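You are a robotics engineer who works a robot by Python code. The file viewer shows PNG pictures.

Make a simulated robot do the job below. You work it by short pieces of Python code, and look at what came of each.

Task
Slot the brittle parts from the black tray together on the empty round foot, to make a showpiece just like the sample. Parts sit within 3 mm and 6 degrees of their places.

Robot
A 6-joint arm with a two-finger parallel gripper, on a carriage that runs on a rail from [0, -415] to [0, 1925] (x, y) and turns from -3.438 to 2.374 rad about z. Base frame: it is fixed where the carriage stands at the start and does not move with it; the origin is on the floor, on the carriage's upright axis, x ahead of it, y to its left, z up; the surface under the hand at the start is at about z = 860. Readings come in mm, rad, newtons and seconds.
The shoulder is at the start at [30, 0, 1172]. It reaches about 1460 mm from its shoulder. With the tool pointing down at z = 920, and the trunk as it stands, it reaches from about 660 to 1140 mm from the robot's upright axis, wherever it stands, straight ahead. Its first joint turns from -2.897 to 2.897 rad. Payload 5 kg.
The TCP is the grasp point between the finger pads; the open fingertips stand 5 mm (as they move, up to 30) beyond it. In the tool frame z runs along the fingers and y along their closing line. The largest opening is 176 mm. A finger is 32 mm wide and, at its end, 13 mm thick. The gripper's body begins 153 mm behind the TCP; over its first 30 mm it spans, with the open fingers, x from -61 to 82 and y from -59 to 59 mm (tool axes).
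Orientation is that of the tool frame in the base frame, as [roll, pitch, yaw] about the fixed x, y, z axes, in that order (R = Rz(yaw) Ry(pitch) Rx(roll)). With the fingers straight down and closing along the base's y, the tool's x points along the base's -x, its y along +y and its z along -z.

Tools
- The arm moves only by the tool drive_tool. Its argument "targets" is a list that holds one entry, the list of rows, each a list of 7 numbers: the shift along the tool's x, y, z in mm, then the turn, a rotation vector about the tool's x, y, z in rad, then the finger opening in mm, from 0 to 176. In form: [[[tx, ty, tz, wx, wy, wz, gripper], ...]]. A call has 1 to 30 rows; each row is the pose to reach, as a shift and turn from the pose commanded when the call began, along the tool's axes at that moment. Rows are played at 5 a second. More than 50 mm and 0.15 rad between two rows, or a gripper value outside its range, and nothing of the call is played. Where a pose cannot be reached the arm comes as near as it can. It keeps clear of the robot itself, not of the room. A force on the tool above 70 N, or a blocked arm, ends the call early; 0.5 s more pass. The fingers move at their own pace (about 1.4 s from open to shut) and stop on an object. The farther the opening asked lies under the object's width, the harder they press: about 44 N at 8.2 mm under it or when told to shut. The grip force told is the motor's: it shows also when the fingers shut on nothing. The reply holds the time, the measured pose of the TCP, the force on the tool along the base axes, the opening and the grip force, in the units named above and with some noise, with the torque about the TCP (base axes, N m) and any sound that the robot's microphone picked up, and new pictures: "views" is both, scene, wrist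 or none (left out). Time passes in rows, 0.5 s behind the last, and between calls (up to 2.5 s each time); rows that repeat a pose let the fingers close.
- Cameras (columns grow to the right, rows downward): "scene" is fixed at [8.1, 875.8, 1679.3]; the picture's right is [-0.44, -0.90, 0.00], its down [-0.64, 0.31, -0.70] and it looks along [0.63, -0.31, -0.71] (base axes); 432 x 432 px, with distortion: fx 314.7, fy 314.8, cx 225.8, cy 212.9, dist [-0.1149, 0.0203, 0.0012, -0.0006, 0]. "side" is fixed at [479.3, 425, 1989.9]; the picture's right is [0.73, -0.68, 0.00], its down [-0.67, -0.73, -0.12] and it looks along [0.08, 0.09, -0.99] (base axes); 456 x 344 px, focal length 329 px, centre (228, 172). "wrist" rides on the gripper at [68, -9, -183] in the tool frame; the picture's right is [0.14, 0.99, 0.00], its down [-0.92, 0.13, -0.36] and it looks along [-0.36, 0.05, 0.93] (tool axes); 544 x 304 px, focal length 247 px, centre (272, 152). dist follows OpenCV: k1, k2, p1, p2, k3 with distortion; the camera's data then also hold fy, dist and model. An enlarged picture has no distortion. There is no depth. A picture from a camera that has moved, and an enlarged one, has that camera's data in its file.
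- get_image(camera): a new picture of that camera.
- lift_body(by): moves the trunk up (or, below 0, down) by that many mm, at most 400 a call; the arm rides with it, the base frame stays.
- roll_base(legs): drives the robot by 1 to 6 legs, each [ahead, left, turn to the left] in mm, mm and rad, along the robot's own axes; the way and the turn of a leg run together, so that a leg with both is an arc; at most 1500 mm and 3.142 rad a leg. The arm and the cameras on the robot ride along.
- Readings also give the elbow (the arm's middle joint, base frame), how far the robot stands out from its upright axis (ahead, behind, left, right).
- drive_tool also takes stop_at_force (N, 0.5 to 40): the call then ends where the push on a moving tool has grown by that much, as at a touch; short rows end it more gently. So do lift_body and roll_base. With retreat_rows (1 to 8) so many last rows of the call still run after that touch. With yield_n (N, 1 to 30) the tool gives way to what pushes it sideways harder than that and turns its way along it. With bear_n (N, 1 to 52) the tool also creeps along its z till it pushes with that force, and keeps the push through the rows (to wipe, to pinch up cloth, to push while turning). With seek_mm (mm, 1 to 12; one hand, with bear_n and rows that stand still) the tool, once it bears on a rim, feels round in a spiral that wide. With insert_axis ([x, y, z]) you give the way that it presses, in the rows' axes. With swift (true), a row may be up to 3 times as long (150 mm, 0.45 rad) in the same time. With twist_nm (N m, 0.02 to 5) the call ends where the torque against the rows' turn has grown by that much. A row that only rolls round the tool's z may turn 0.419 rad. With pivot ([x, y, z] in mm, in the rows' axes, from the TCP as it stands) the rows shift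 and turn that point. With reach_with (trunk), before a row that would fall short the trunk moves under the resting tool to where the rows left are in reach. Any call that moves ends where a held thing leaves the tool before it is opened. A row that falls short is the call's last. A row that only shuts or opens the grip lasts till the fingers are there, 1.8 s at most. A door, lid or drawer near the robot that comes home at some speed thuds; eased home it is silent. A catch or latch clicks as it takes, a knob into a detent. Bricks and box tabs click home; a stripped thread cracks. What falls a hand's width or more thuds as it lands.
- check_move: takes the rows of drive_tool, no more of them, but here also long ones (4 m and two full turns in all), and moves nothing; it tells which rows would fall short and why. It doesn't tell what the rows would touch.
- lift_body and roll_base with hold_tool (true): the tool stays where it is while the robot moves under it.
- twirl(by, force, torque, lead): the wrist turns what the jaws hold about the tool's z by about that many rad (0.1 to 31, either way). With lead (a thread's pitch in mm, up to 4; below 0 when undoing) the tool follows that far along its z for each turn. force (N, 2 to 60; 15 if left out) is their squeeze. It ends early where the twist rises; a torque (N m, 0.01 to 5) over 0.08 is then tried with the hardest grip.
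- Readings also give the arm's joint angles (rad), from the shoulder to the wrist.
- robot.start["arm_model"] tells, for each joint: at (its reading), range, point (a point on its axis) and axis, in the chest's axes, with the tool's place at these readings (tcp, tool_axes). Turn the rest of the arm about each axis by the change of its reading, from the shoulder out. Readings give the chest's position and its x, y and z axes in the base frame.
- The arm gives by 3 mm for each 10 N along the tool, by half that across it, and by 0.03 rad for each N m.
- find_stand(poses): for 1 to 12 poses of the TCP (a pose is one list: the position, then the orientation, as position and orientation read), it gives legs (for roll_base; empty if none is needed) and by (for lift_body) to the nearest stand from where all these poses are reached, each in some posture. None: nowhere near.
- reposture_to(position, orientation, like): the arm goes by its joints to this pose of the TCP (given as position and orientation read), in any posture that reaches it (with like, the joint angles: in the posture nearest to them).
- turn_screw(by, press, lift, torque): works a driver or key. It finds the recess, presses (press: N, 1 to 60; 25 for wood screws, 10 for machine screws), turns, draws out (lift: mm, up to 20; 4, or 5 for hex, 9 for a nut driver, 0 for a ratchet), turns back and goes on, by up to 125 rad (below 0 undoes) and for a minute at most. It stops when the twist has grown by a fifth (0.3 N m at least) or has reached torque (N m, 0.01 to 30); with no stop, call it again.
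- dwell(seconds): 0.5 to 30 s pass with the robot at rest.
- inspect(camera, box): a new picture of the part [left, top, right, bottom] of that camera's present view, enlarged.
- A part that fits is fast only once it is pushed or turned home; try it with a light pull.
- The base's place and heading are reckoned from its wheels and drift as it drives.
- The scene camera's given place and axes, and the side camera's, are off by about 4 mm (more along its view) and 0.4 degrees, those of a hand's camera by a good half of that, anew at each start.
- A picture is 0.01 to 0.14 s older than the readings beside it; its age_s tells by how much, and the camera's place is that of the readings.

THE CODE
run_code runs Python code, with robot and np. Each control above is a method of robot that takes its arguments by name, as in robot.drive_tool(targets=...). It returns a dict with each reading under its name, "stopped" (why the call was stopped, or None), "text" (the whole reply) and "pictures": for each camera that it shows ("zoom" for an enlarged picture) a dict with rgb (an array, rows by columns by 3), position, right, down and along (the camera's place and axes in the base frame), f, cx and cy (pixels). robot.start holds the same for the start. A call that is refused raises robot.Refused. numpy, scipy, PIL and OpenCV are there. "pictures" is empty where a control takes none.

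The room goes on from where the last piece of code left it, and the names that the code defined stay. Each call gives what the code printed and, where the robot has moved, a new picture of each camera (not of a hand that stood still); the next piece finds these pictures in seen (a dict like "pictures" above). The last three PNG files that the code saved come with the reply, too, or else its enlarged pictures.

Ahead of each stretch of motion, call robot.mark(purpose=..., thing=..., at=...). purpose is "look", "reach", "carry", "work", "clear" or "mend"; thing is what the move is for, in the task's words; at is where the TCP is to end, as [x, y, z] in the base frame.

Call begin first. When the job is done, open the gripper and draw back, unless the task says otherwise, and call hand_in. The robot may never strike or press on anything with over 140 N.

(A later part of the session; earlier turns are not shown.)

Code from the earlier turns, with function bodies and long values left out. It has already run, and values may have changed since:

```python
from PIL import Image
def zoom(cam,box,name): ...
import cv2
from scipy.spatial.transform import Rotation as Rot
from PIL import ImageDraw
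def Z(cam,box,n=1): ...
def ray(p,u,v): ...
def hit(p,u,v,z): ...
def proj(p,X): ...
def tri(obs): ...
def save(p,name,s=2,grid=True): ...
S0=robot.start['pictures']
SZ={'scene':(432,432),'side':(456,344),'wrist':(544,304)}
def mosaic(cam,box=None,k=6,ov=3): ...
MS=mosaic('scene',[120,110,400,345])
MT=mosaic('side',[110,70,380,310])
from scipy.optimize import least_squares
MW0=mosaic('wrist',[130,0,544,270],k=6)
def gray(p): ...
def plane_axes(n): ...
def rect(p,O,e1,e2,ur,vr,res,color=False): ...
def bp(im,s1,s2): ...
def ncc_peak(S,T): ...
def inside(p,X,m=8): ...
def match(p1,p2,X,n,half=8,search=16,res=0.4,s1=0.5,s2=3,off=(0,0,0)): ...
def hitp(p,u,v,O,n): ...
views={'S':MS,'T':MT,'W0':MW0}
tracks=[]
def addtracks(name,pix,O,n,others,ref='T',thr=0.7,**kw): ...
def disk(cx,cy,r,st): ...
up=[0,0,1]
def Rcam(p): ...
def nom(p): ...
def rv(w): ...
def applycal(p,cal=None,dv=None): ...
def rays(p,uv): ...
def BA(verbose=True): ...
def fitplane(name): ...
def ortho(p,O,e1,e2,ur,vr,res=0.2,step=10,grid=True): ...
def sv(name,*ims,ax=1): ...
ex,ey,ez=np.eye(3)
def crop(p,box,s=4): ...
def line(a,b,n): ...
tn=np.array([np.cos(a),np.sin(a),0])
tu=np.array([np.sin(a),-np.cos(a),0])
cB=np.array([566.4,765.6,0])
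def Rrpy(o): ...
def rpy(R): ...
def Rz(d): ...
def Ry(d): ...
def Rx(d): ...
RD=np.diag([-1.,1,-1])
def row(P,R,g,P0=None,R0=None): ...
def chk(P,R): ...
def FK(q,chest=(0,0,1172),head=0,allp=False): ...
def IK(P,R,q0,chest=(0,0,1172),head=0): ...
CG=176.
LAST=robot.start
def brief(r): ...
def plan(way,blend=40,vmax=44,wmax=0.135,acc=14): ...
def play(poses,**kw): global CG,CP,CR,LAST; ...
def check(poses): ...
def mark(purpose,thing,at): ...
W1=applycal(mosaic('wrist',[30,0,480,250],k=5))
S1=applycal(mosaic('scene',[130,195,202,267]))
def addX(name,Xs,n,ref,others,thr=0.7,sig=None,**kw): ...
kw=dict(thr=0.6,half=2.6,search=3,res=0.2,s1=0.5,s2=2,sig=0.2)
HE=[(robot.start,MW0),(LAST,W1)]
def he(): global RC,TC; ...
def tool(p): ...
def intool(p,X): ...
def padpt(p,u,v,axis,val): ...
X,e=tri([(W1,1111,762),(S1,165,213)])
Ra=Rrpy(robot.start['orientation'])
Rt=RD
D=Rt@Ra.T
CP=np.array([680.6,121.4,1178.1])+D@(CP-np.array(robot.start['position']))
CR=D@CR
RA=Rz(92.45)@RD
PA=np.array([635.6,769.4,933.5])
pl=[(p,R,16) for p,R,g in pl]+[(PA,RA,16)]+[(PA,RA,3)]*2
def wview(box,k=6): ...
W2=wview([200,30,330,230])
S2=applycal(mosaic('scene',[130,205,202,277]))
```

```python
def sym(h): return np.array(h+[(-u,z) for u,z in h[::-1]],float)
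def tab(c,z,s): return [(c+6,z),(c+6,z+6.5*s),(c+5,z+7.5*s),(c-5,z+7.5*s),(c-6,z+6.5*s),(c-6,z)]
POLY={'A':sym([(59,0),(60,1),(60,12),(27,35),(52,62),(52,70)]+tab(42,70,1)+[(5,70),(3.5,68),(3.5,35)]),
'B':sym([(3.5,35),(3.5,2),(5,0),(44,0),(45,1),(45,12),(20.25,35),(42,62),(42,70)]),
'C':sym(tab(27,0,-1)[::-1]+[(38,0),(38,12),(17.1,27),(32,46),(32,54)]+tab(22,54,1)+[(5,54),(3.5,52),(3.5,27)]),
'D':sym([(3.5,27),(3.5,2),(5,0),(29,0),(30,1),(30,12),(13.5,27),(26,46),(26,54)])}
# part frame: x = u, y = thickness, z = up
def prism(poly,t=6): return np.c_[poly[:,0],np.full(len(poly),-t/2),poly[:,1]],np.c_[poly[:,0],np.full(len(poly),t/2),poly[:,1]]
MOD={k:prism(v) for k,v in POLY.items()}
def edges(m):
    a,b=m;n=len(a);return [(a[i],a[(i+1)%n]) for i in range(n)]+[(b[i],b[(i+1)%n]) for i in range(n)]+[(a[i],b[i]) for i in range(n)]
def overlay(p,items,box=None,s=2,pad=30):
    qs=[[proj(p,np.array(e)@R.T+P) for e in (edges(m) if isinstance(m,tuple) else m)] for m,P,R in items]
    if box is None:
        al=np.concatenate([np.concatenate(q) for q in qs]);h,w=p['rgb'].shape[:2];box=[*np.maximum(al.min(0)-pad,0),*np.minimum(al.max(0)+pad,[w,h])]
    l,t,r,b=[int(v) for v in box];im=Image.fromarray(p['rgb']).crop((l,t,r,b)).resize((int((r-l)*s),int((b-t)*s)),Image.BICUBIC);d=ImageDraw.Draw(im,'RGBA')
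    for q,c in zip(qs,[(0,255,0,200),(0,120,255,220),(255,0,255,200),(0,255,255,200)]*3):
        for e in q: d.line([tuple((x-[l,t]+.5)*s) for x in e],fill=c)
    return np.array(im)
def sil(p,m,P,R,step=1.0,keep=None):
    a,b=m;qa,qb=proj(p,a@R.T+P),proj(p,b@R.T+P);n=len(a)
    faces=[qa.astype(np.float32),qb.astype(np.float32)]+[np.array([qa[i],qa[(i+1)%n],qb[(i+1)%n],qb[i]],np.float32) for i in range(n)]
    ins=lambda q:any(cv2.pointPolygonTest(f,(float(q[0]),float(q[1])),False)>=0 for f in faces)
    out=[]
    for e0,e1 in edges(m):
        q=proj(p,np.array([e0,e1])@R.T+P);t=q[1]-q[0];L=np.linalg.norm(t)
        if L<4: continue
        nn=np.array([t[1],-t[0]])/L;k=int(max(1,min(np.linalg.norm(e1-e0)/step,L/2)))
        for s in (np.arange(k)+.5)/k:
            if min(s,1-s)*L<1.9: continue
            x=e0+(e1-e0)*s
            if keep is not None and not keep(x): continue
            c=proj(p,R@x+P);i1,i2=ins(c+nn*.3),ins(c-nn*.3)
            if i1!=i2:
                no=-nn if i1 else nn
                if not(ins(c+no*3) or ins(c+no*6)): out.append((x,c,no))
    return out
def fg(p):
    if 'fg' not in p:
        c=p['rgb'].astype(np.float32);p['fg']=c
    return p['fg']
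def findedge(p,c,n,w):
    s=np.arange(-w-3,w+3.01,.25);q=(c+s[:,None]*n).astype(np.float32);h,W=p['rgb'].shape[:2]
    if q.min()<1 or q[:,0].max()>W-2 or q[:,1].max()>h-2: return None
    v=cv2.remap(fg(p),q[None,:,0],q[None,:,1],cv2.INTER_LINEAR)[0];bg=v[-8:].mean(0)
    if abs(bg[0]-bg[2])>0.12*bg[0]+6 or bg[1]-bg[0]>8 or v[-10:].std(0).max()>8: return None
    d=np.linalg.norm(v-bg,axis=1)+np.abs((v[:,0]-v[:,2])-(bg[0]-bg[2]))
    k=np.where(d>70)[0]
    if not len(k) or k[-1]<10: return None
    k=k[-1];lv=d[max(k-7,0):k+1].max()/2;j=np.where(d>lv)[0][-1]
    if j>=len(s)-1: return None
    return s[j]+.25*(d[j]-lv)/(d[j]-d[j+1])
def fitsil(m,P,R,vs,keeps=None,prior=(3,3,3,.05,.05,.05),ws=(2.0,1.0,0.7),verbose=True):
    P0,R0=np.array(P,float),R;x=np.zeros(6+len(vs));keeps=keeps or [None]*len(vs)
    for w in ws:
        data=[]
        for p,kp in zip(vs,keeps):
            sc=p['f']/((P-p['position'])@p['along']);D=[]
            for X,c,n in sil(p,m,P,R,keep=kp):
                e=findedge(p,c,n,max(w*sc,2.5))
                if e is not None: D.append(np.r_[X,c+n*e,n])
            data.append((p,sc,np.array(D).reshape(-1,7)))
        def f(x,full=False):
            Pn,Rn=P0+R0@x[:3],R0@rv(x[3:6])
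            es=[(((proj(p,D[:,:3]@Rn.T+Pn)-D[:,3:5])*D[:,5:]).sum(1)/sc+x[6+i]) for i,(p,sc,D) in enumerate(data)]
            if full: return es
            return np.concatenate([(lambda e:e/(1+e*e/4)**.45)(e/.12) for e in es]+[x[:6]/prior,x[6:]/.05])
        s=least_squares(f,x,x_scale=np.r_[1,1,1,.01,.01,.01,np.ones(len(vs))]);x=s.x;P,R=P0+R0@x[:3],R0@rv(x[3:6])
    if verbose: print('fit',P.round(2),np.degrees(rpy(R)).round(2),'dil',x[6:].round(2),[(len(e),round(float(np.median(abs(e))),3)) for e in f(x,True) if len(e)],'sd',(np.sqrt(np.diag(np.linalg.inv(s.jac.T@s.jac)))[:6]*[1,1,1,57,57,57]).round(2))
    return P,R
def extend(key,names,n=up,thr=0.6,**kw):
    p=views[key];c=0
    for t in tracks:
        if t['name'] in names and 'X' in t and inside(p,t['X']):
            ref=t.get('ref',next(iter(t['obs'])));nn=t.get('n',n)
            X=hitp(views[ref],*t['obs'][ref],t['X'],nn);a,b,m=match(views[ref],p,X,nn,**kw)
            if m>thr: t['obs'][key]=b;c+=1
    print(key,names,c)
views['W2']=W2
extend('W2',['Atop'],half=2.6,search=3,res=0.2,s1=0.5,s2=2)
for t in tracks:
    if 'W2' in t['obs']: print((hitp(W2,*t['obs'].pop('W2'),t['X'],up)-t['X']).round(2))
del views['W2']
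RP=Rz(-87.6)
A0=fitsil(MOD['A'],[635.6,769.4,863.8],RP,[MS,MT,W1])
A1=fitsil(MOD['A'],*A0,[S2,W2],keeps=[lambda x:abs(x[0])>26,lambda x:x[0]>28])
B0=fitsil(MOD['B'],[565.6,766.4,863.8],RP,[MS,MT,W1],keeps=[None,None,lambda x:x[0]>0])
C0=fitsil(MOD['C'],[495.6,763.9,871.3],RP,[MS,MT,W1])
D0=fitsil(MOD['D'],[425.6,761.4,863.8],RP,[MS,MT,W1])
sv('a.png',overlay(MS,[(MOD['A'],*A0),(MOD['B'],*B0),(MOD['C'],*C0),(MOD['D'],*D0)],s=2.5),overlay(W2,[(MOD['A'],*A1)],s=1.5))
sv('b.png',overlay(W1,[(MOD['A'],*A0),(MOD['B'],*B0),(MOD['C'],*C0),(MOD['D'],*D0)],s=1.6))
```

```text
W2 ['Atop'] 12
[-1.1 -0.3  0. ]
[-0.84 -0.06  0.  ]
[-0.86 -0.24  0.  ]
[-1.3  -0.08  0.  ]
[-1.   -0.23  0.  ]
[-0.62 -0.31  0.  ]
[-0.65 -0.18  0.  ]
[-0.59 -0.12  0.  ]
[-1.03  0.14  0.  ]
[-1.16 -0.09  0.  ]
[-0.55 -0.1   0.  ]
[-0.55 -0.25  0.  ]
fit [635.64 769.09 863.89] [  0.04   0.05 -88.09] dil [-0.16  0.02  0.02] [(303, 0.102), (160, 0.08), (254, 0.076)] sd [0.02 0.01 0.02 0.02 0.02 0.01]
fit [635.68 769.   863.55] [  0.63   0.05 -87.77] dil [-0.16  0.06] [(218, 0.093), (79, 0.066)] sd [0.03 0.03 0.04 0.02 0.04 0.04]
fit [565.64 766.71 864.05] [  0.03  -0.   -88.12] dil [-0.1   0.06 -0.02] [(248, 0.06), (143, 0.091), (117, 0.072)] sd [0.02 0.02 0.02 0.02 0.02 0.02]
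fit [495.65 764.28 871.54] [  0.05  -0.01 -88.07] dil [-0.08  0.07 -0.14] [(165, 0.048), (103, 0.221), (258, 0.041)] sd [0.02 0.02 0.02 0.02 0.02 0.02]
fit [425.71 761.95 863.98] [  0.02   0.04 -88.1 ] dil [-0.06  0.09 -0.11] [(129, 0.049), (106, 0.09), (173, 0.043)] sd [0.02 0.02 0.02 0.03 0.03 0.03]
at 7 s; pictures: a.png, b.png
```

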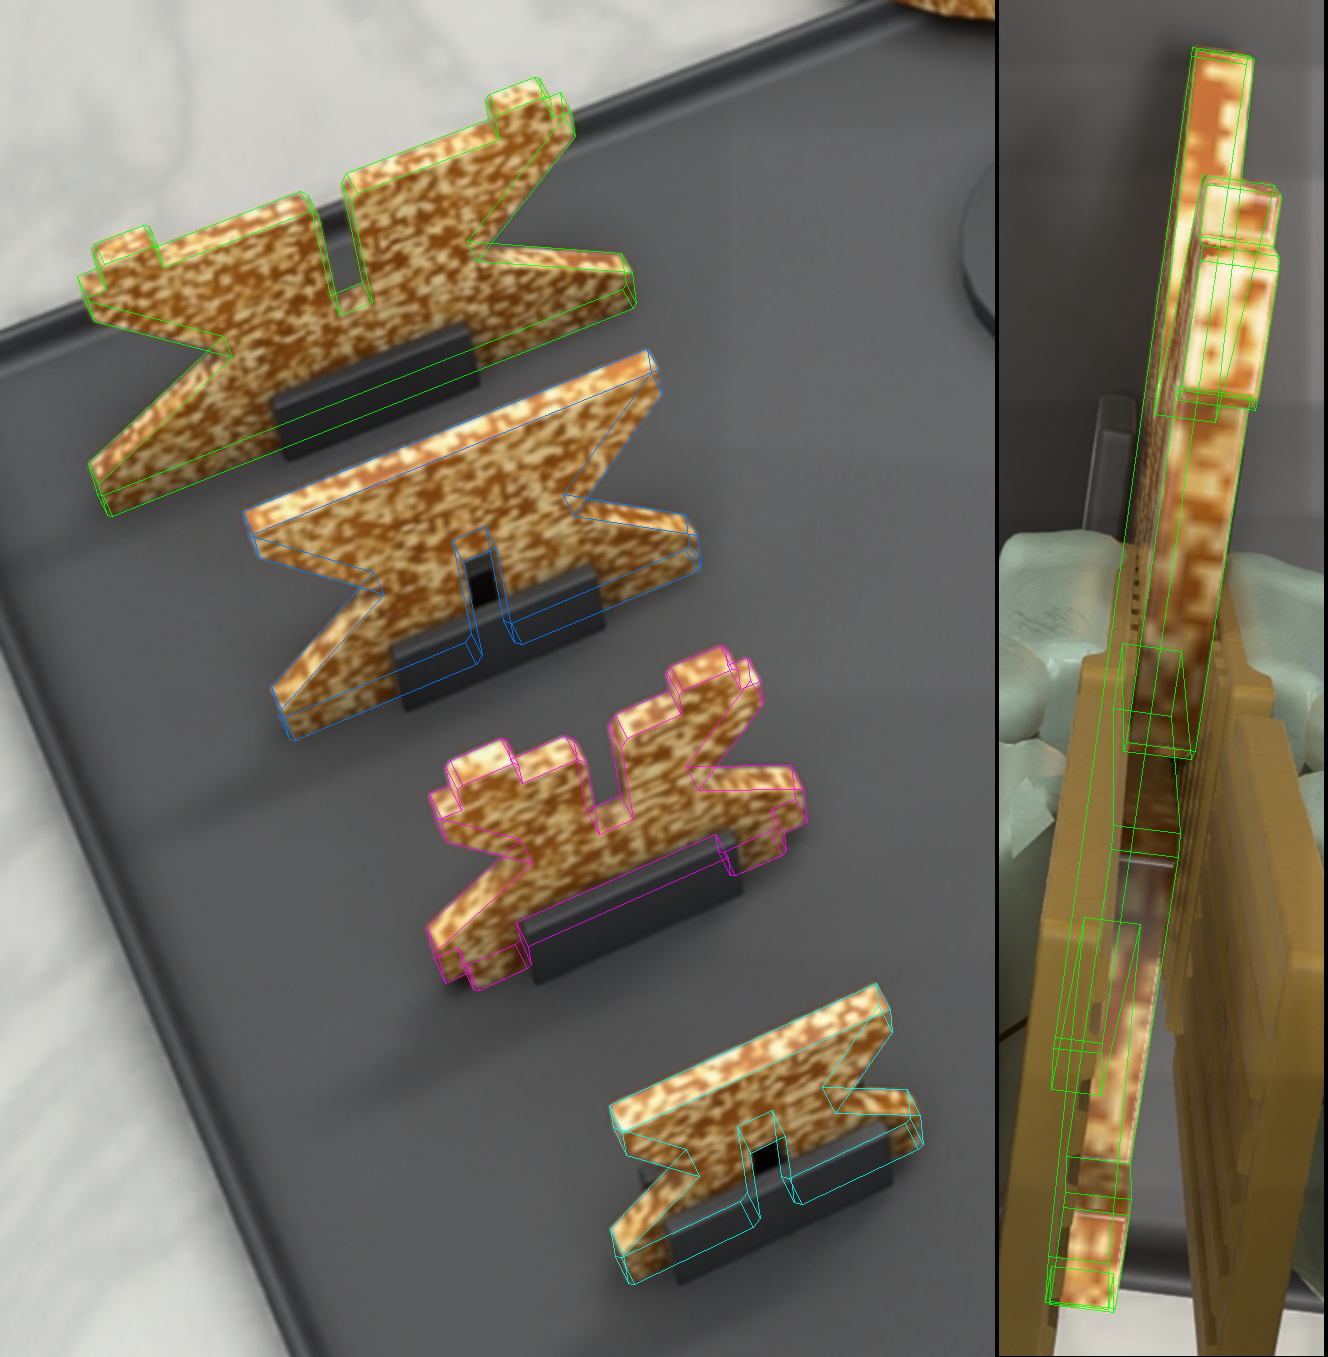

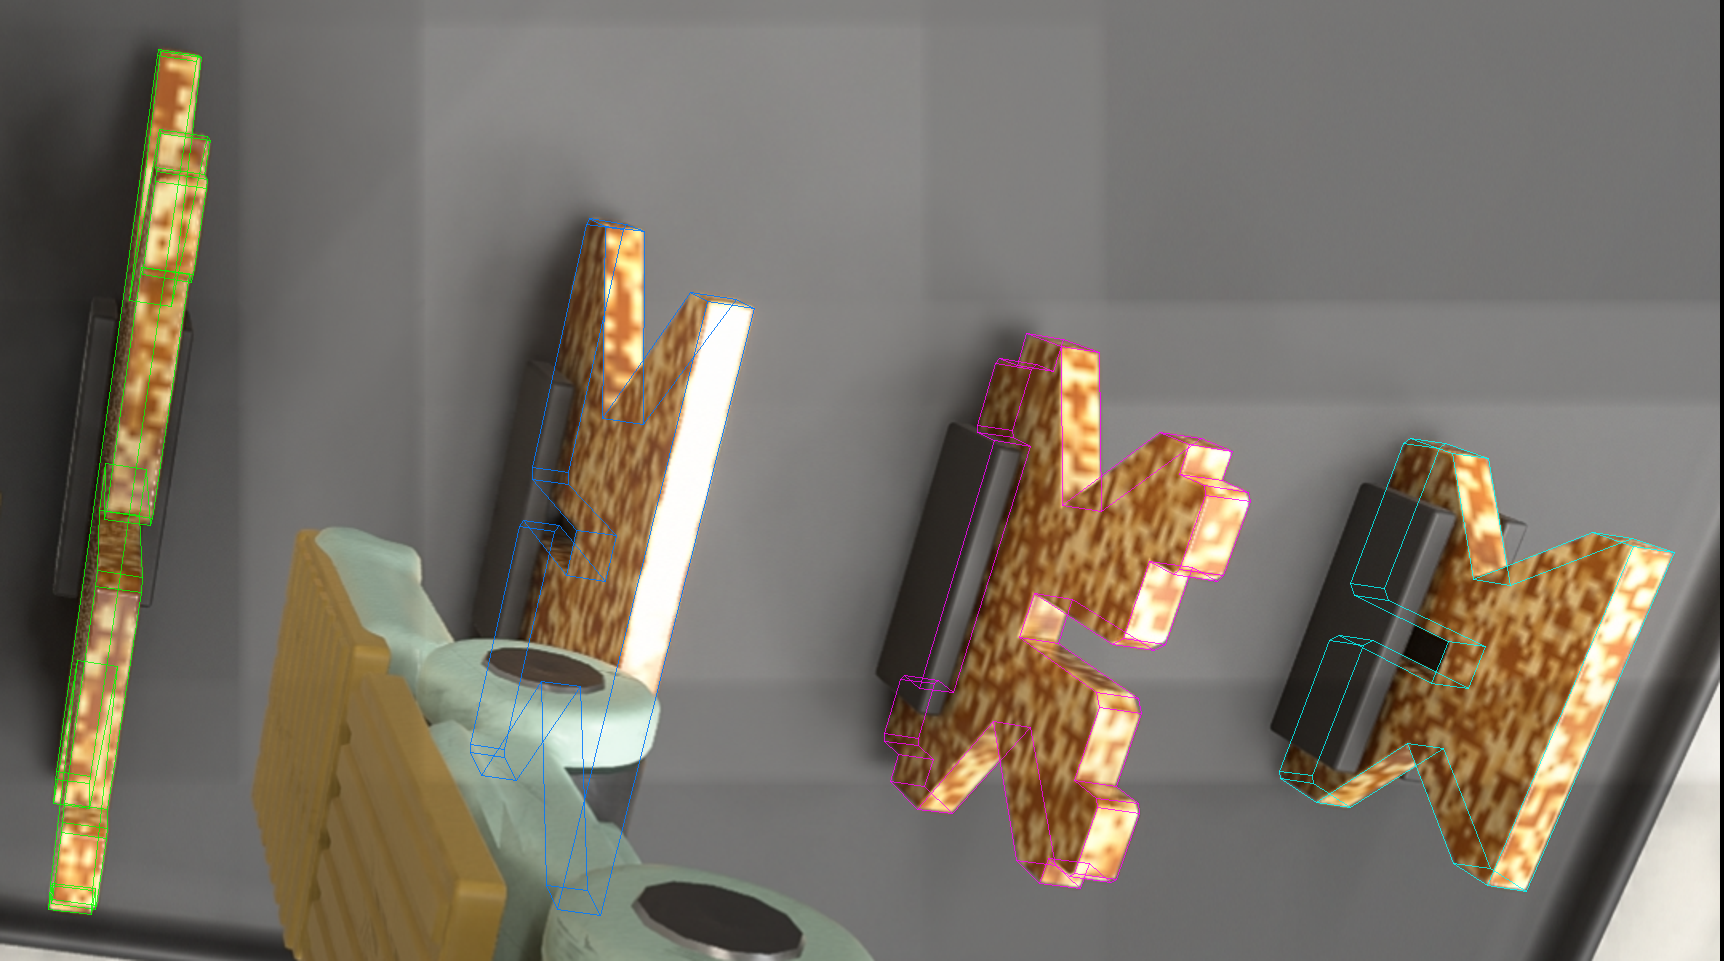

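```python
def flat(poly,z0,z1): poly=np.array(poly,float);return np.c_[poly,np.full(len(poly),z0)],np.c_[poly,np.full(len(poly),z1)]
def rc(x,y,a,b): return [(x+a,y+b),(x-a,y+b),(x-a,y-b),(x+a,y-b)]
g_=3.4
HOLES={'foot':[flat([(60.5,-g_),(60.5,g_),(g_,g_),(g_,45.5),(-g_,45.5),(-g_,g_),(-60.5,g_),(-60.5,-g_),(-g_,-g_),(-g_,-45.5),(g_,-45.5),(g_,-g_)],-8,0)],
'big':[flat(rc(s*42,0,6.5,g_),-8,0) for s in(1,-1)]+[flat(rc(0,s*27,g_,6.5),-8,0) for s in(1,-1)],
'small':[flat(rc(s*22,0,6.5,g_),-8,0) for s in(1,-1)]+[flat(rc(0,s*13.5,g_,6.5),-8,0) for s in(1,-1)]}
class Holes(list): pass
for k,v in HOLES.items(): MOD[k]=Holes(sum([edges(h) for h in v],[]));MOD[k].holes=v
sil0=sil
def sil(p,m,P,R,step=1.0,keep=None):
    if not isinstance(m,Holes): return sil0(p,m,P,R,step,keep)
    out=[]
    for a,b in m.holes:
        fs=[proj(p,x@R.T+P).astype(np.float32) for x in(a,b)];n=len(a)
        ins=lambda q:not all(cv2.pointPolygonTest(f,(float(q[0]),float(q[1])),False)>=0 for f in fs)
        for e0,e1 in edges((a,b))[:2*n]:
            q=proj(p,np.array([e0,e1])@R.T+P);t=q[1]-q[0];L=np.linalg.norm(t);nn=np.array([t[1],-t[0]])/L;k=int(max(1,min(np.linalg.norm(e1-e0)/.5,L/1.5)))
            for s in (np.arange(k)+.5)/k:
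                x=e0+(e1-e0)*s
                if keep is not None and not keep(x): continue
                c=proj(p,R@x+P);i1,i2=ins(c+nn*.3),ins(c-nn*.3)
                if i1!=i2:
                    no=-nn if i1 else nn
                    if not any(ins(c+no*d+t/L*e) for d in(1,7) for e in(-2,2)): out.append((x,c,no))
    return out
F0p=fitsil(MOD['foot'],[479.8,145.2,887.7],Rz(-93.6),[MT,MW0],prior=(3,3,.01,1e-4,1e-4,.05))
cb,nb,_=fitplane('big');e1,e2=plane_axes(nb)
BG0=fitsil(MOD['big'],cb+[.4,.4,-.05],np.c_[e1,e2,nb]@Rz(.8),[MT,MW0],prior=(3,3,.01,1e-4,1e-4,.05),ws=(1,.7,.7))
cs,ns,_=fitplane('small')
SM0=fitsil(MOD['small'],cs+[0,.3,0],Rz(11),[MT,MW0],prior=(3,3,.01,1e-4,1e-4,.05),ws=(1,.7,.7))
sv('b.png',overlay(MT,[(MOD['foot'],*F0p)],s=4),overlay(MT,[(MOD['big'],*BG0)],s=4),overlay(MT,[(MOD['small'],*SM0)],s=4))
def mul(a,b): return a[0]+a[1]@b[0],a[1]@b[1]
def inv(a): return -a[1].T@a[0],a[1].T
def T(x=0,y=0,z=0,R=np.eye(3)): return np.array([x,y,z],float),R
def show(n,a): print(n,a[0].round(2),np.degrees(Rot.from_matrix(a[1]).as_rotvec() if np.trace(a[1])>2.9 else rpy(a[1])).round(2))
inhA=mul(inv(tool(W2)),A1);show('in hand',inhA)
tg=mul(mul(F0p,T(z=7)),inv((np.array([inhA[0][0],0,inhA[0][2]]),np.diag([1.,-1,-1]))));show('target',tg)
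pl=plan([(CP+[0,0,85],CR,3),(tg[0]+[0,0,55],tg[1],3),(*tg,3)],blend=[45,30],acc=10)
print(len(pl),check(pl))
mark('carry','large tabbed plate to the long groove of the round foot',tg[0]-[0,0,15])
r=play(pl)
W3=wview([150,20,400,230]);S3=applycal(mosaic('scene',[318,170,390,250]));T3=applycal(mosaic('side',[248,245,324,302]))
A2=mul(tool(W3),inhA)
sv('a.png',overlay(W3,[(MOD['A'],*A2),(MOD['foot'],*F0p)],s=1.3),overlay(S3,[(MOD['A'],*A2),(MOD['foot'],*F0p)],s=3),overlay(T3,[(MOD['A'],*A2),(MOD['foot'],*F0p)],s=2))
```

```text
fit [479.13 143.28 887.7 ] [  0.    -0.   -93.56] dil [ 0.06 -0.07] [(756, 0.072), (13, 0.032)] sd [0.01 0.01 0.01 0.01 0.01 0.01]
fit [720.11 575.08 875.63] [-0.22  7.86  0.73] dil [-0.21  0.  ] [(44, 0.098)] sd [0.05 0.03 0.01 0.01 0.01 0.04]
fit [684.75 390.14 879.63] [-0.   -0.   10.95] dil [-0.13 -0.05] [(52, 0.174), (12, 0.047)] sd [0.03 0.05 0.01 0.01 0.01 0.1 ]
in hand [ 0.01 -0.16 70.28] [-179.53   -0.14    0.01]
target [479.13 143.3  964.98] [-180.     -0.    -93.56]
23 every row is in reach
23 rows; cmd [479.13 143.3  964.98] clock: 11.9 | position: [477.5, 143.5, 965.8] | orientation: [3.138, -0.003, -1.632] | force: [0.5, 0.0, -0.4] | ft_torque: [0.04, 0.03, -0.01] | finger_gap: 5.8 | grasp_force: 42.4 | joint angles: [-0.312, 0.433, 0.0, 2.461, -0.005, 0.251, -1.19] | joints allow a turn about the tool's z of: [4.189, -1.745] | stopped: None
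at 12 s; pictures: scene, wrist, side
```

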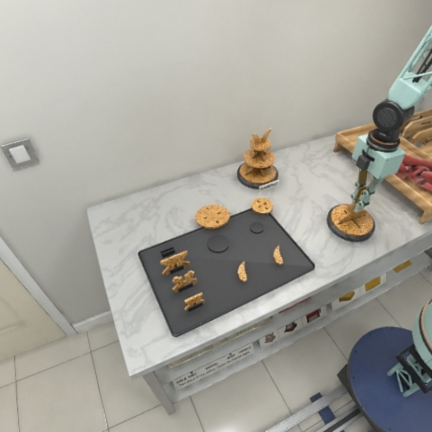

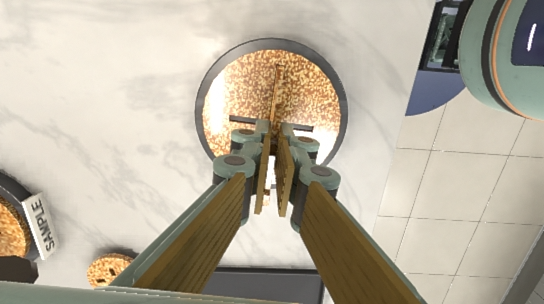

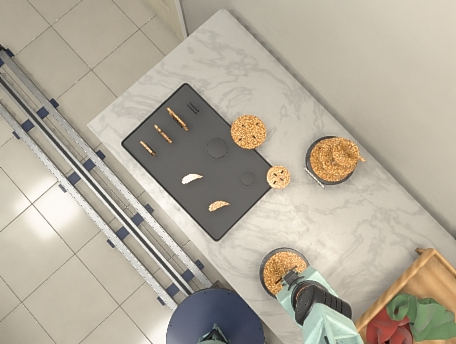

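```python
views['W3']=W3
extend('W3',['foot'],search=4,thr=0.75)
BA(False); 
for t in tracks:
    if t['err']>3.5: t['obs'].pop('W3',None)
BA()
zf=np.median([t['X'][2] for t in tracks if t['name']=='foot'])
for p in(S1,S2,S3,T3,W2): applycal(p)
F0p=fitsil(MOD['foot'],[*F0p[0][:2],zf],Rz(-93.6),[MT,MW0],prior=(3,3,.01,1e-4,1e-4,.05))
A0=fitsil(MOD['A'],*A0,[MS,MT,W1])
A2=mul(tool(W3),inhA);show('A in foot',mul(inv(F0p),A2));show('tool',tool(W3))
sv('a.png',overlay(W3,[(MOD['A'],*A2),(MOD['foot'],*F0p)],s=1.2),overlay(S3,[(MOD['A'],*A2),(MOD['foot'],*F0p)],s=2.5))
sv('b.png',overlay(T3,[(MOD['A'],*A2),(MOD['foot'],*F0p)],s=3),crop(S3,(60,80,400,420),2.5))
```

```text
W3 ['foot'] 30
scene [ 5.29 -1.37  1.92 -7.15  1.73 -1.17 -2.91] sd [0.71 1.68 2.12 0.49 0.64 0.58 1.26]
side [-0.88 -0.47 -0.14 -4.11  3.1   3.43  0.38] sd [0.95 0.69 2.72 0.55 0.89 0.75 1.53]
wrist [-0.2  -0.57 -0.11  0.79  2.31  2.12  1.33] sd [0.4  0.89 2.16 1.1  0.98 0.98 1.36]
S 275 med err mm 0.044 [0. 0. 0. 0. 0. 0.]
T 276 med err mm 0.048 [0. 0. 0. 0. 0. 0.]
W0 122 med err mm 0.037 [ 0.01 -0.05  0.12  0.44 -1.08  0.27]
W1 27 med err mm 0.072 [-0.03  0.05 -0.04 -0.39  1.14 -0.08]
W3 30 med err mm 0.026 [ 0.01 -0.01 -0.08  0.    0.08 -0.06]
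foot 86 888.43 0.08; sfoot 6 888.47 0.07; sbig 6 958.75 0.03; ssmall 4 1020.92 0.1; table 68 860.21 1.94; 
fit [478.84 143.63 888.43] [  0.    -0.   -93.58] dil [ 0.07 -0.03] [(757, 0.072), (15, 0.032)] sd [0.01 0.01 0.01 0.01 0.01 0.01]
fit [635.4  768.54 864.6 ] [  0.07   0.05 -88.11] dil [-0.19  0.02 -0.01] [(303, 0.102), (160, 0.082), (252, 0.073)] sd [0.02 0.01 0.02 0.02 0.02 0.01]
A in foot [-1.02  0.02  6.38] [ 0.34 -0.1   0.02]
tool [478.93 144.95 965.1 ] [179.88  -0.23 -93.55]
at 12 s; pictures: a.png, b.png
```

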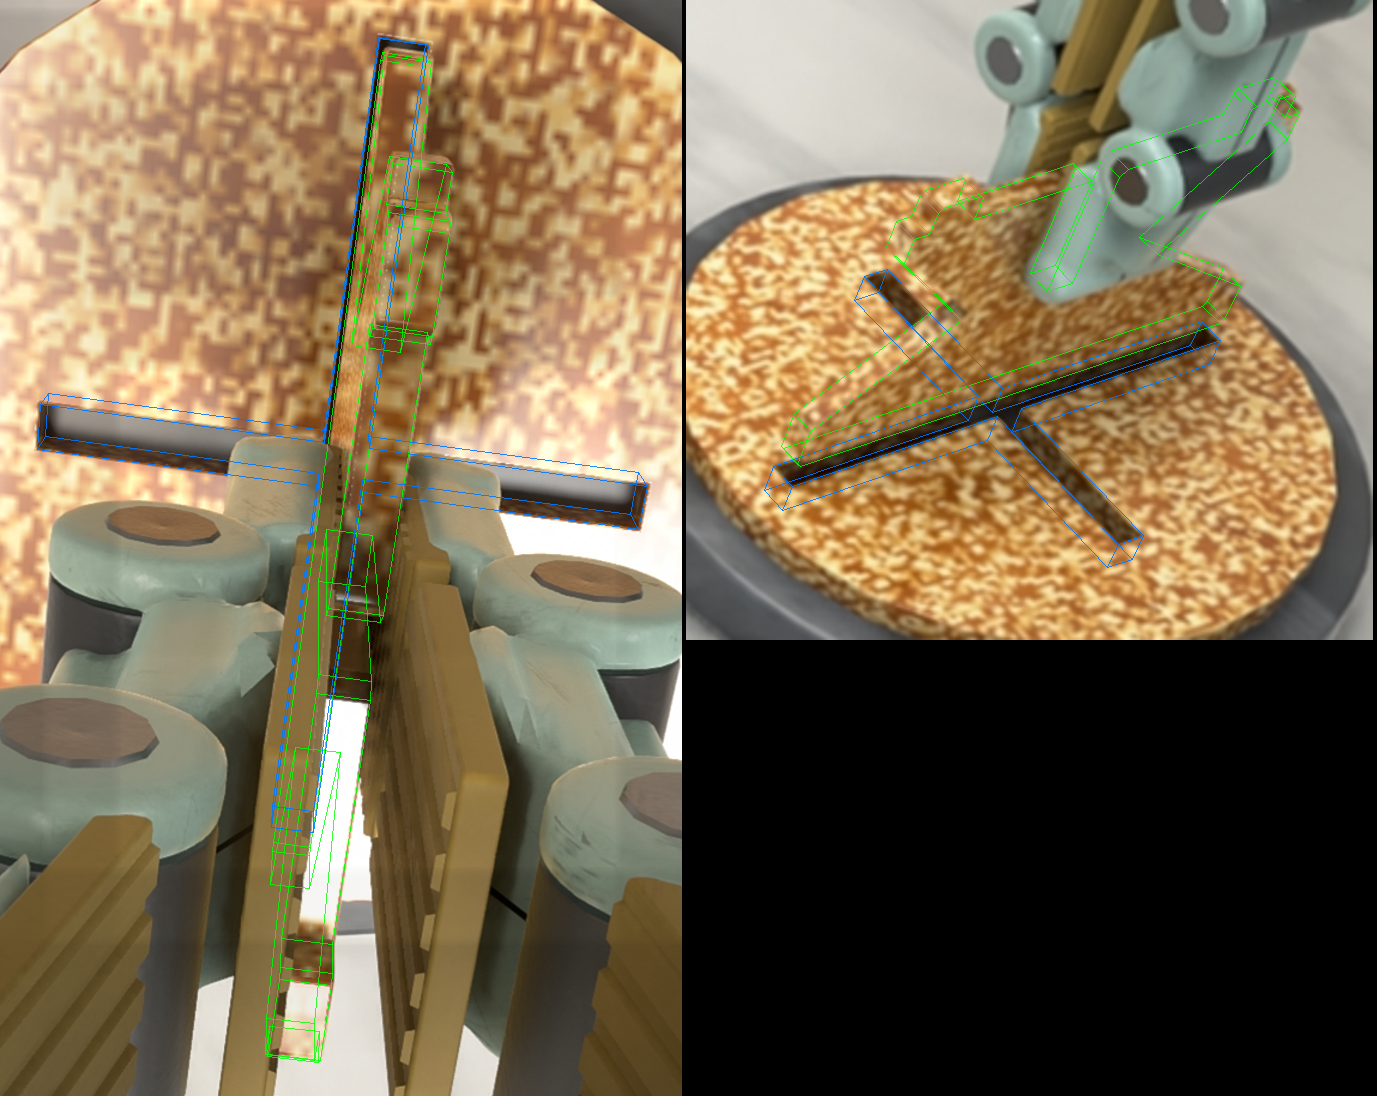

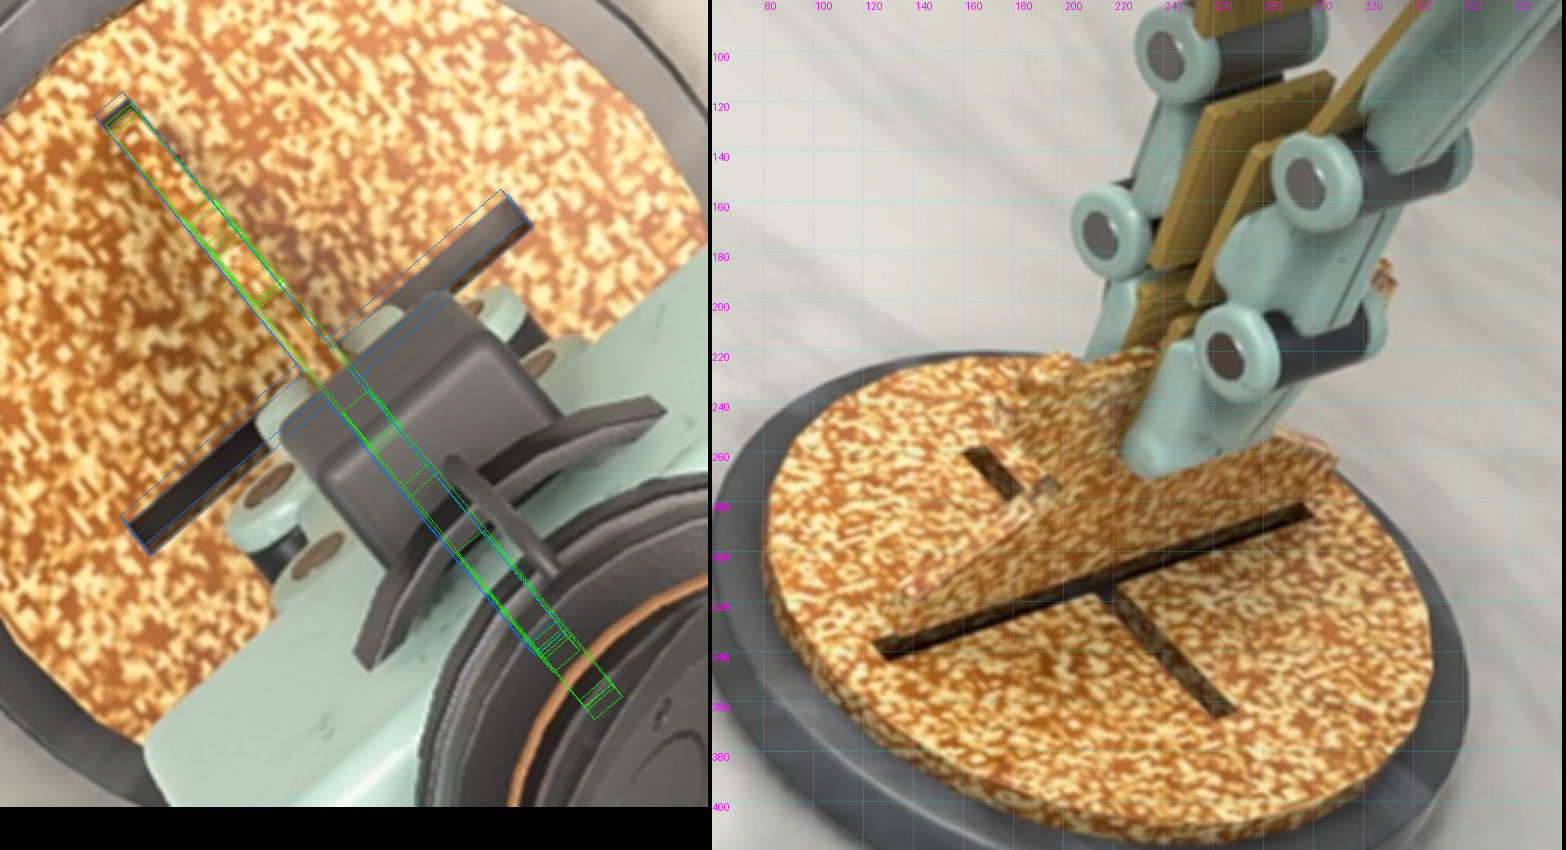

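```python
def local(p,pose):
    gray(p);q=dict(p);P,R=pose;q['position']=R.T@(p['position']-P)
    for k in('right','down','along'): q[k]=R.T@p[k]
    return q
def inpoly(poly,u,z): return cv2.pointPolygonTest(np.array(poly,np.float32),(float(u),float(z)),True)
def plate_marks(k):
    poly=POLY[k];out=[];lo,hi=poly.min(0),poly.max(0)
    for u in np.arange(lo[0],hi[0],4.):
        for z in np.arange(lo[1],hi[1],4.):
            d=inpoly(poly,u,z)
            if d>=3.9: out+=[(np.array([u,3*s,z]),np.array([0,s,0.]),min(d*.9,6)) for s in(1,-1)]
    for a,b in zip(poly,np.roll(poly,-1,0)):
        L=np.linalg.norm(b-a)
        if L<5.5: continue
        t=(b-a)/L;n=np.array([t[1],-t[0]])
        if inpoly(poly,*((a+b)/2+n*.3))>0: n=-n
        for s in np.linspace(2.8,L-2.8,max(1,int(L/3.5))): c=a+t*s;out.append((np.array([c[0],0,c[1]]),np.array([n[0],0,n[1]]),2.6))
    return out
def selfvis(k,X,C):
    if k not in POLY: return True
    d=C-X;d=d/np.linalg.norm(d)
    for s in np.arange(1,130,1.):
        x=X+d*s
        if abs(x[1])>3: return True
        if inpoly(POLY[k],x[0],x[2])>0.1: return False
    return True
def facing(q,X,n): d=q['position']-X;return d@n/np.linalg.norm(d)
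REF={}
def addref(k,p,pose,marks=None,keep=None,minc=0.3):
    q=local(p,pose);L=[m for m in(marks or plate_marks(k)) if facing(q,m[0],m[1])>minc and inside(q,m[0]) and selfvis(k,m[0],q['position']) and (keep is None or keep(m[0]))]
    REF.setdefault(k,[]).append((q,L));return len(L)
def gather(k,pose,p,search,thr=0.7,minc=0.22):
    q=local(p,pose);D=[]
    for ref,L in REF[k]:
        for X,n,h in L:
            c=facing(q,X,n)
            if c<minc or not inside(q,X) or not selfvis(k,X,q['position']): continue
            px=max(np.linalg.norm(v['position']-X)/v['f']/np.sqrt(facing(v,X,n)) for v in(q,ref))
            a,b,m=match(ref,q,X,n,half=h,search=search,res=0.2,s1=max(.25,px*.65),s2=2.5)
            if m>(thr if h>3 else thr+.08): D.append(np.r_[X,b,m,h])
    return np.array(D).reshape(-1,7)
def track(k,pose,vs,prior=(3,3,3,.05,.05,.05),searches=(2.4,1.0),verbose=True,**kw):
    P0,R0=pose;x=np.zeros(6);global TD
    for se in searches:
        TD=data=[(p,gather(k,pose,p,se,**kw)) for p in vs]
        def f(x,full=False):
            Pn,Rn=P0+R0@x[:3],R0@rv(x[3:6]);es=[];out=[]
            for p,D in data:
                X=D[:,:3]@Rn.T+Pn;e=(proj(p,X)-D[:,3:5])*((X-p['position'])@p['along'])[:,None]/p['f'];es.append(e)
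                e=e/(.08 if p['cam']=='wrist' else .15);out.append((e/(1+(e*e).sum(1,keepdims=True)/6)**.45).ravel())
            return es if full else np.concatenate(out+[x/prior])
        if se==searches[0]: x=least_squares(lambda x:np.concatenate([e.ravel()/.3 for e in f(x,True)]+[x/prior]),x,loss='soft_l1',x_scale=[1,1,1,.01,.01,.01]).x
        s=least_squares(f,x,x_scale=[1,1,1,.01,.01,.01]);x=s.x;pose=P0+R0@x[:3],R0@rv(x[3:6])
    if verbose: print('track',k,'d',(x*[1,1,1,57.3,57.3,57.3]).round(2),[(len(e),round(float(np.median(np.linalg.norm(e,axis=1))),3)) if len(e) else 0 for e in f(x,True)],'sd',(np.sqrt(np.diag(np.linalg.inv(s.jac.T@s.jac)))*[1,1,1,57,57,57]).round(2))
    return pose
B0=fitsil(MOD['B'],*B0,[MS,MT,W1],keeps=[None,None,lambda x:x[0]>0]);C0=fitsil(MOD['C'],*C0,[MS,MT,W1]);D0=fitsil(MOD['D'],*D0,[MS,MT,W1])
for k,ps in zip('ABCD',(A0,B0,C0,D0)):
    kp=lambda X:abs(X[0])>28 or X[2]>(17 if k=='C' else 24)
    print(k,addref(k,MS,ps,keep=kp),addref(k,W1,ps,keep=kp),addref(k,MT,ps,keep=kp))
def discmarks(k,r,st=7,h=5):
    return [(np.array([x,y,0.]),ez,h) for x,y in disk(0,0,int((r-h*1.3)/st)*st+st,st) if np.hypot(x,y)<r-h*1.3 and all(inpoly(a[:,:2],x,y)<-h*1.1 for a,b in HOLES[k])]
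addref('foot',MT,F0p,discmarks('foot',73,9,6))
Fw=track('foot',F0p,[W3],prior=(.4,.4,.4,.001,.001,.001));Fs=track('foot',F0p,[S3,T3])
Aw=track('A',A2,[W3]);A3=track('A',A2,[W3,S3,T3]);As=track('A',A2,[S3,T3])
show('wrist',mul(inv(Fw),Aw));show('all',mul(inv(F0p),A3));show('fixed',mul(inv(Fs),As))
sv('a.png',overlay(W3,[(MOD['A'],*A3),(MOD['foot'],*F0p)],box=(660,220,860,520),s=4),crop(W3,(660,220,860,520),4))
```

```text
fit [565.5  766.2  864.75] [  0.04   0.01 -88.15] dil [-0.12  0.05 -0.05] [(248, 0.057), (144, 0.089), (117, 0.073)] sd [0.02 0.02 0.02 0.02 0.02 0.02]
fit [495.59 763.79 872.23] [  0.05   0.01 -88.09] dil [-0.1   0.06 -0.16] [(165, 0.046), (103, 0.235), (257, 0.045)] sd [0.02 0.02 0.02 0.02 0.02 0.02]
fit [425.75 761.49 864.68] [  0.02   0.06 -88.12] dil [-0.07  0.08 -0.14] [(129, 0.045), (106, 0.099), (173, 0.042)] sd [0.02 0.02 0.02 0.03 0.03 0.03]
A 253 24 38
B 182 39 30
C 91 91 21
D 59 59 14
track foot d [-0.01 -0.02 -0.04  0.02  0.    0.02] [(53, 0.024)] sd [0.01 0.01 0.07 0.05 0.05 0.01]
track foot d [-0.01  0.03 -0.06 -0.04  0.06 -0.01] [(74, 0.066), (60, 0.037)] sd [0.02 0.02 0.04 0.04 0.04 0.02]
track A d [ 0.71 -0.35  0.85 -0.08 -0.02  0.08] [(36, 0.112)] sd [0.04 0.12 0.34 0.06 0.06 0.1 ]
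track A d [ 0.87 -0.31  1.36 -0.15 -0.1  -0.02] [(36, 0.139), (143, 0.091), (27, 0.117)] sd [0.03 0.02 0.02 0.02 0.02 0.02]
track A d [ 0.9  -0.33  1.34 -0.22 -0.12  0.01] [(143, 0.08), (27, 0.112)] sd [0.04 0.04 0.04 0.03 0.02 0.03]
wrist [-0.3  -0.31  7.27] [ 0.24 -0.11  0.09]
all [-0.15 -0.3   7.74] [ 0.19 -0.19  0.  ]
fixed [-0.11 -0.35  7.78] [ 0.16 -0.27  0.04]
at 12 s; pictures: a.png
```

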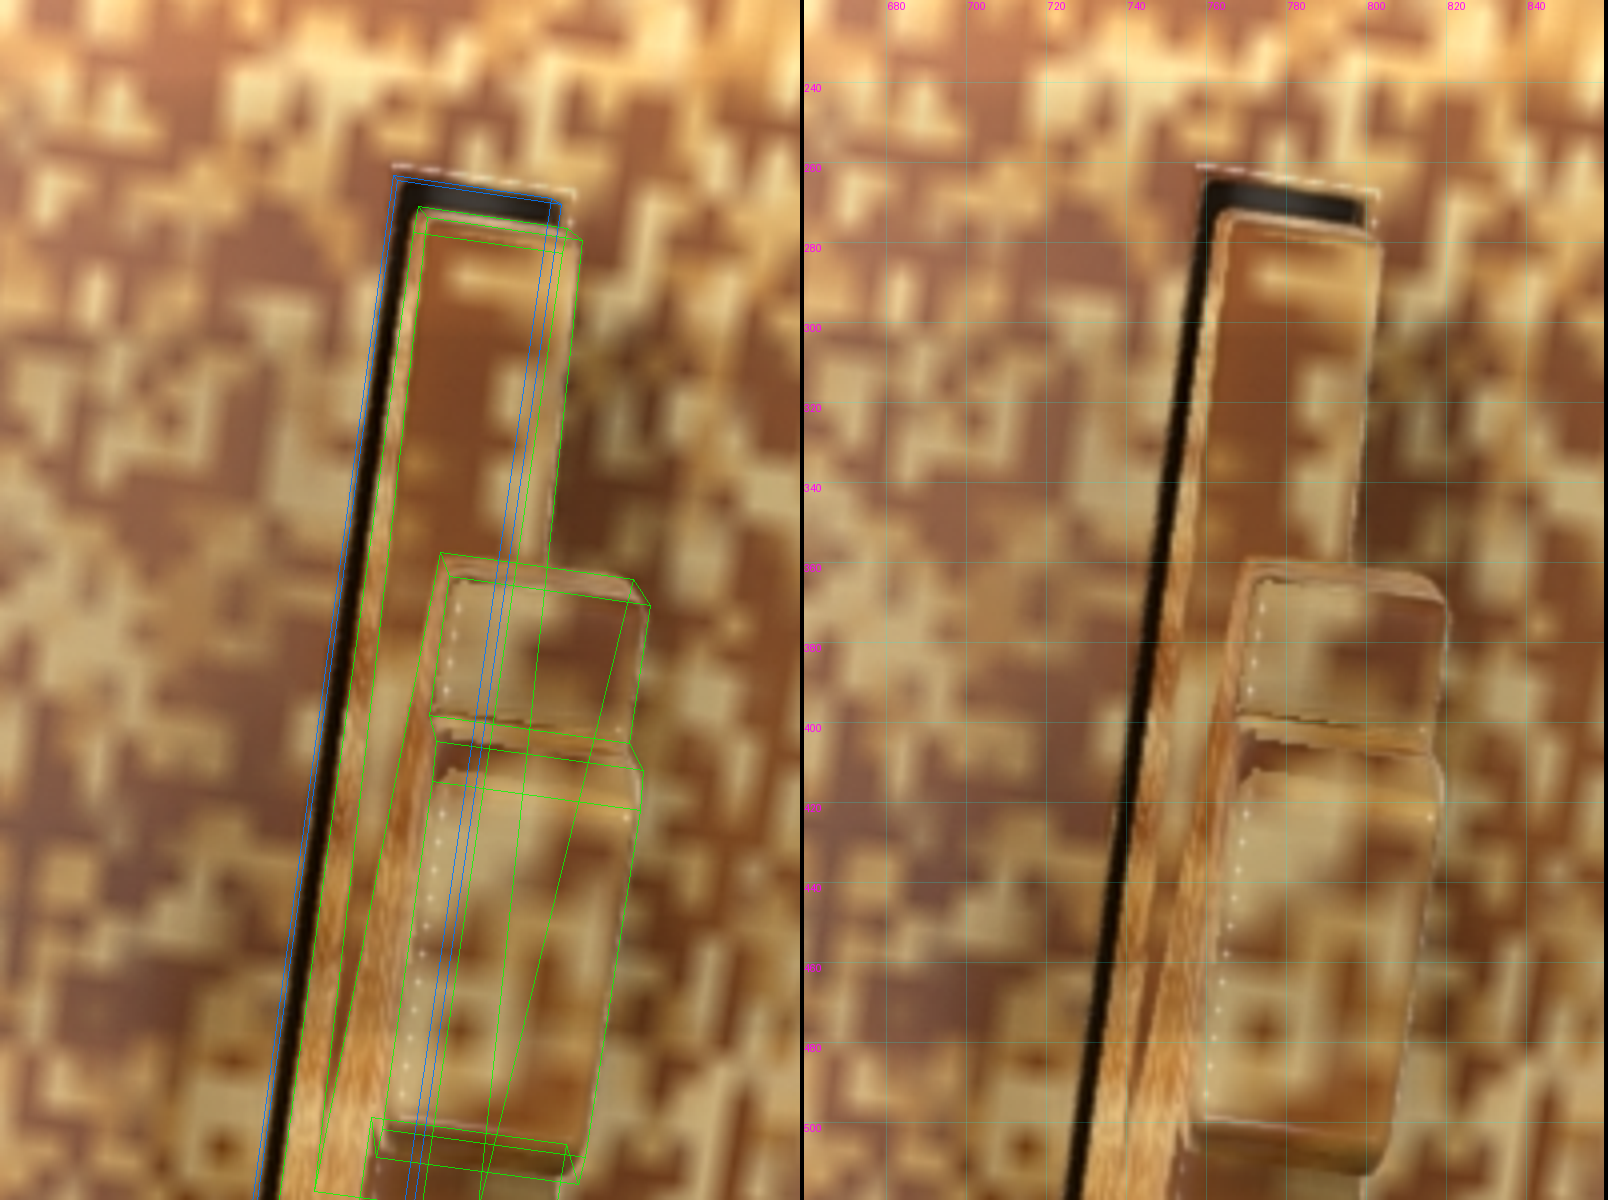

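```python
def insert(cur,goal,zs,force=4,g=None,**kw):
    """cur: measured part pose; goal: seated part pose; zs: heights over the seat"""
    base=mul(mul(goal,inv(cur)),(CP,CR));global SEAT;SEAT=base
    return play([(base[0]+ez*z,base[1],CG if g is None else g) for z in zs],stop_at_force=force,**kw)
GA=mul(F0p,T(z=-8))
mark('carry','large tabbed plate into the long groove of the round foot',CP-[0,0,15.8])
r=insert(A3,GA,[13.5,11,9,7.5,6,4.5,3,1.5,.4,-.4])
def fixedviews(z=930):
    out=[]
    for cam,hw,hh in(('scene',36,36),('side',38,28.6)):
        p=S0[cam];X=np.array([*F0p[0][:2],z])-p['position'];xy=np.array([X@p['right'],X@p['down']])/(X@p['along'])
        if cam=='scene': r2=xy@xy;xy=xy*(1-.1149*r2+.0203*r2*r2)
        c=xy*p['f']+[p['cx'],p['cy']];c=np.minimum(c,np.array(SZ[cam])-[hw,hh]);out.append(applycal(mosaic(cam,[c[0]-hw,c[1]-hh,c[0]+hw,c[1]+hh])))
    return out
W4=wview([195,35,350,215]);S4,T4=fixedviews(910)
A4=track('A',GA,[W4,S4,T4]);show('A in foot',mul(inv(F0p),A4));Fs=track('foot',F0p,[S4,T4]);Fw=track('foot',F0p,[W4])
sv('a.png',crop(S4,(30,30,400,400),2))
```

```text
10 rows; cmd [478.8 144.9 958. ] clock: 13.4 | position: [478.8, 144.9, 958.0] | orientation: [3.142, 0.005, -1.633] | force: [-0.2, -0.5, -0.2] | ft_torque: [-0.03, -0.02, 0.02] | finger_gap: 5.8 | grasp_force: 42.2 | joint angles: [-0.304, 0.447, 0.0, 2.466, 0.023, 0.23, -1.225] | joints allow a turn about the tool's z of: [4.189, -1.745] | stopped in row 5: the force on the tool changed by as much as was asked; the commanded pose now lies on the row's line, as far along as the tool got | stopped: stopped in row 5: the force on the tool changed by as much as was asked; the commanded pose now lies on the row's line, as far along as the tool got
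track A d [0.57 1.49 8.02 0.27 0.35 0.37] [(36, 0.117), (13, 0.315), (27, 0.137)] sd [0.04 0.04 0.06 0.03 0.04 0.03]
A in foot [0.57 1.49 0.02] [0.27 0.35 0.37]
track foot d [ 0.02  0.01 -0.09 -0.04  0.04 -0.01] [(76, 0.058), (63, 0.026)] sd [0.02 0.02 0.04 0.04 0.04 0.02]
track foot d [-0.08  0.7  -0.17  0.17 -0.02  0.01] [(51, 0.021)] sd [0.02 0.01 0.07 0.09 0.13 0.02]
at 13 s; pictures: scene, wrist, side, a.png
```

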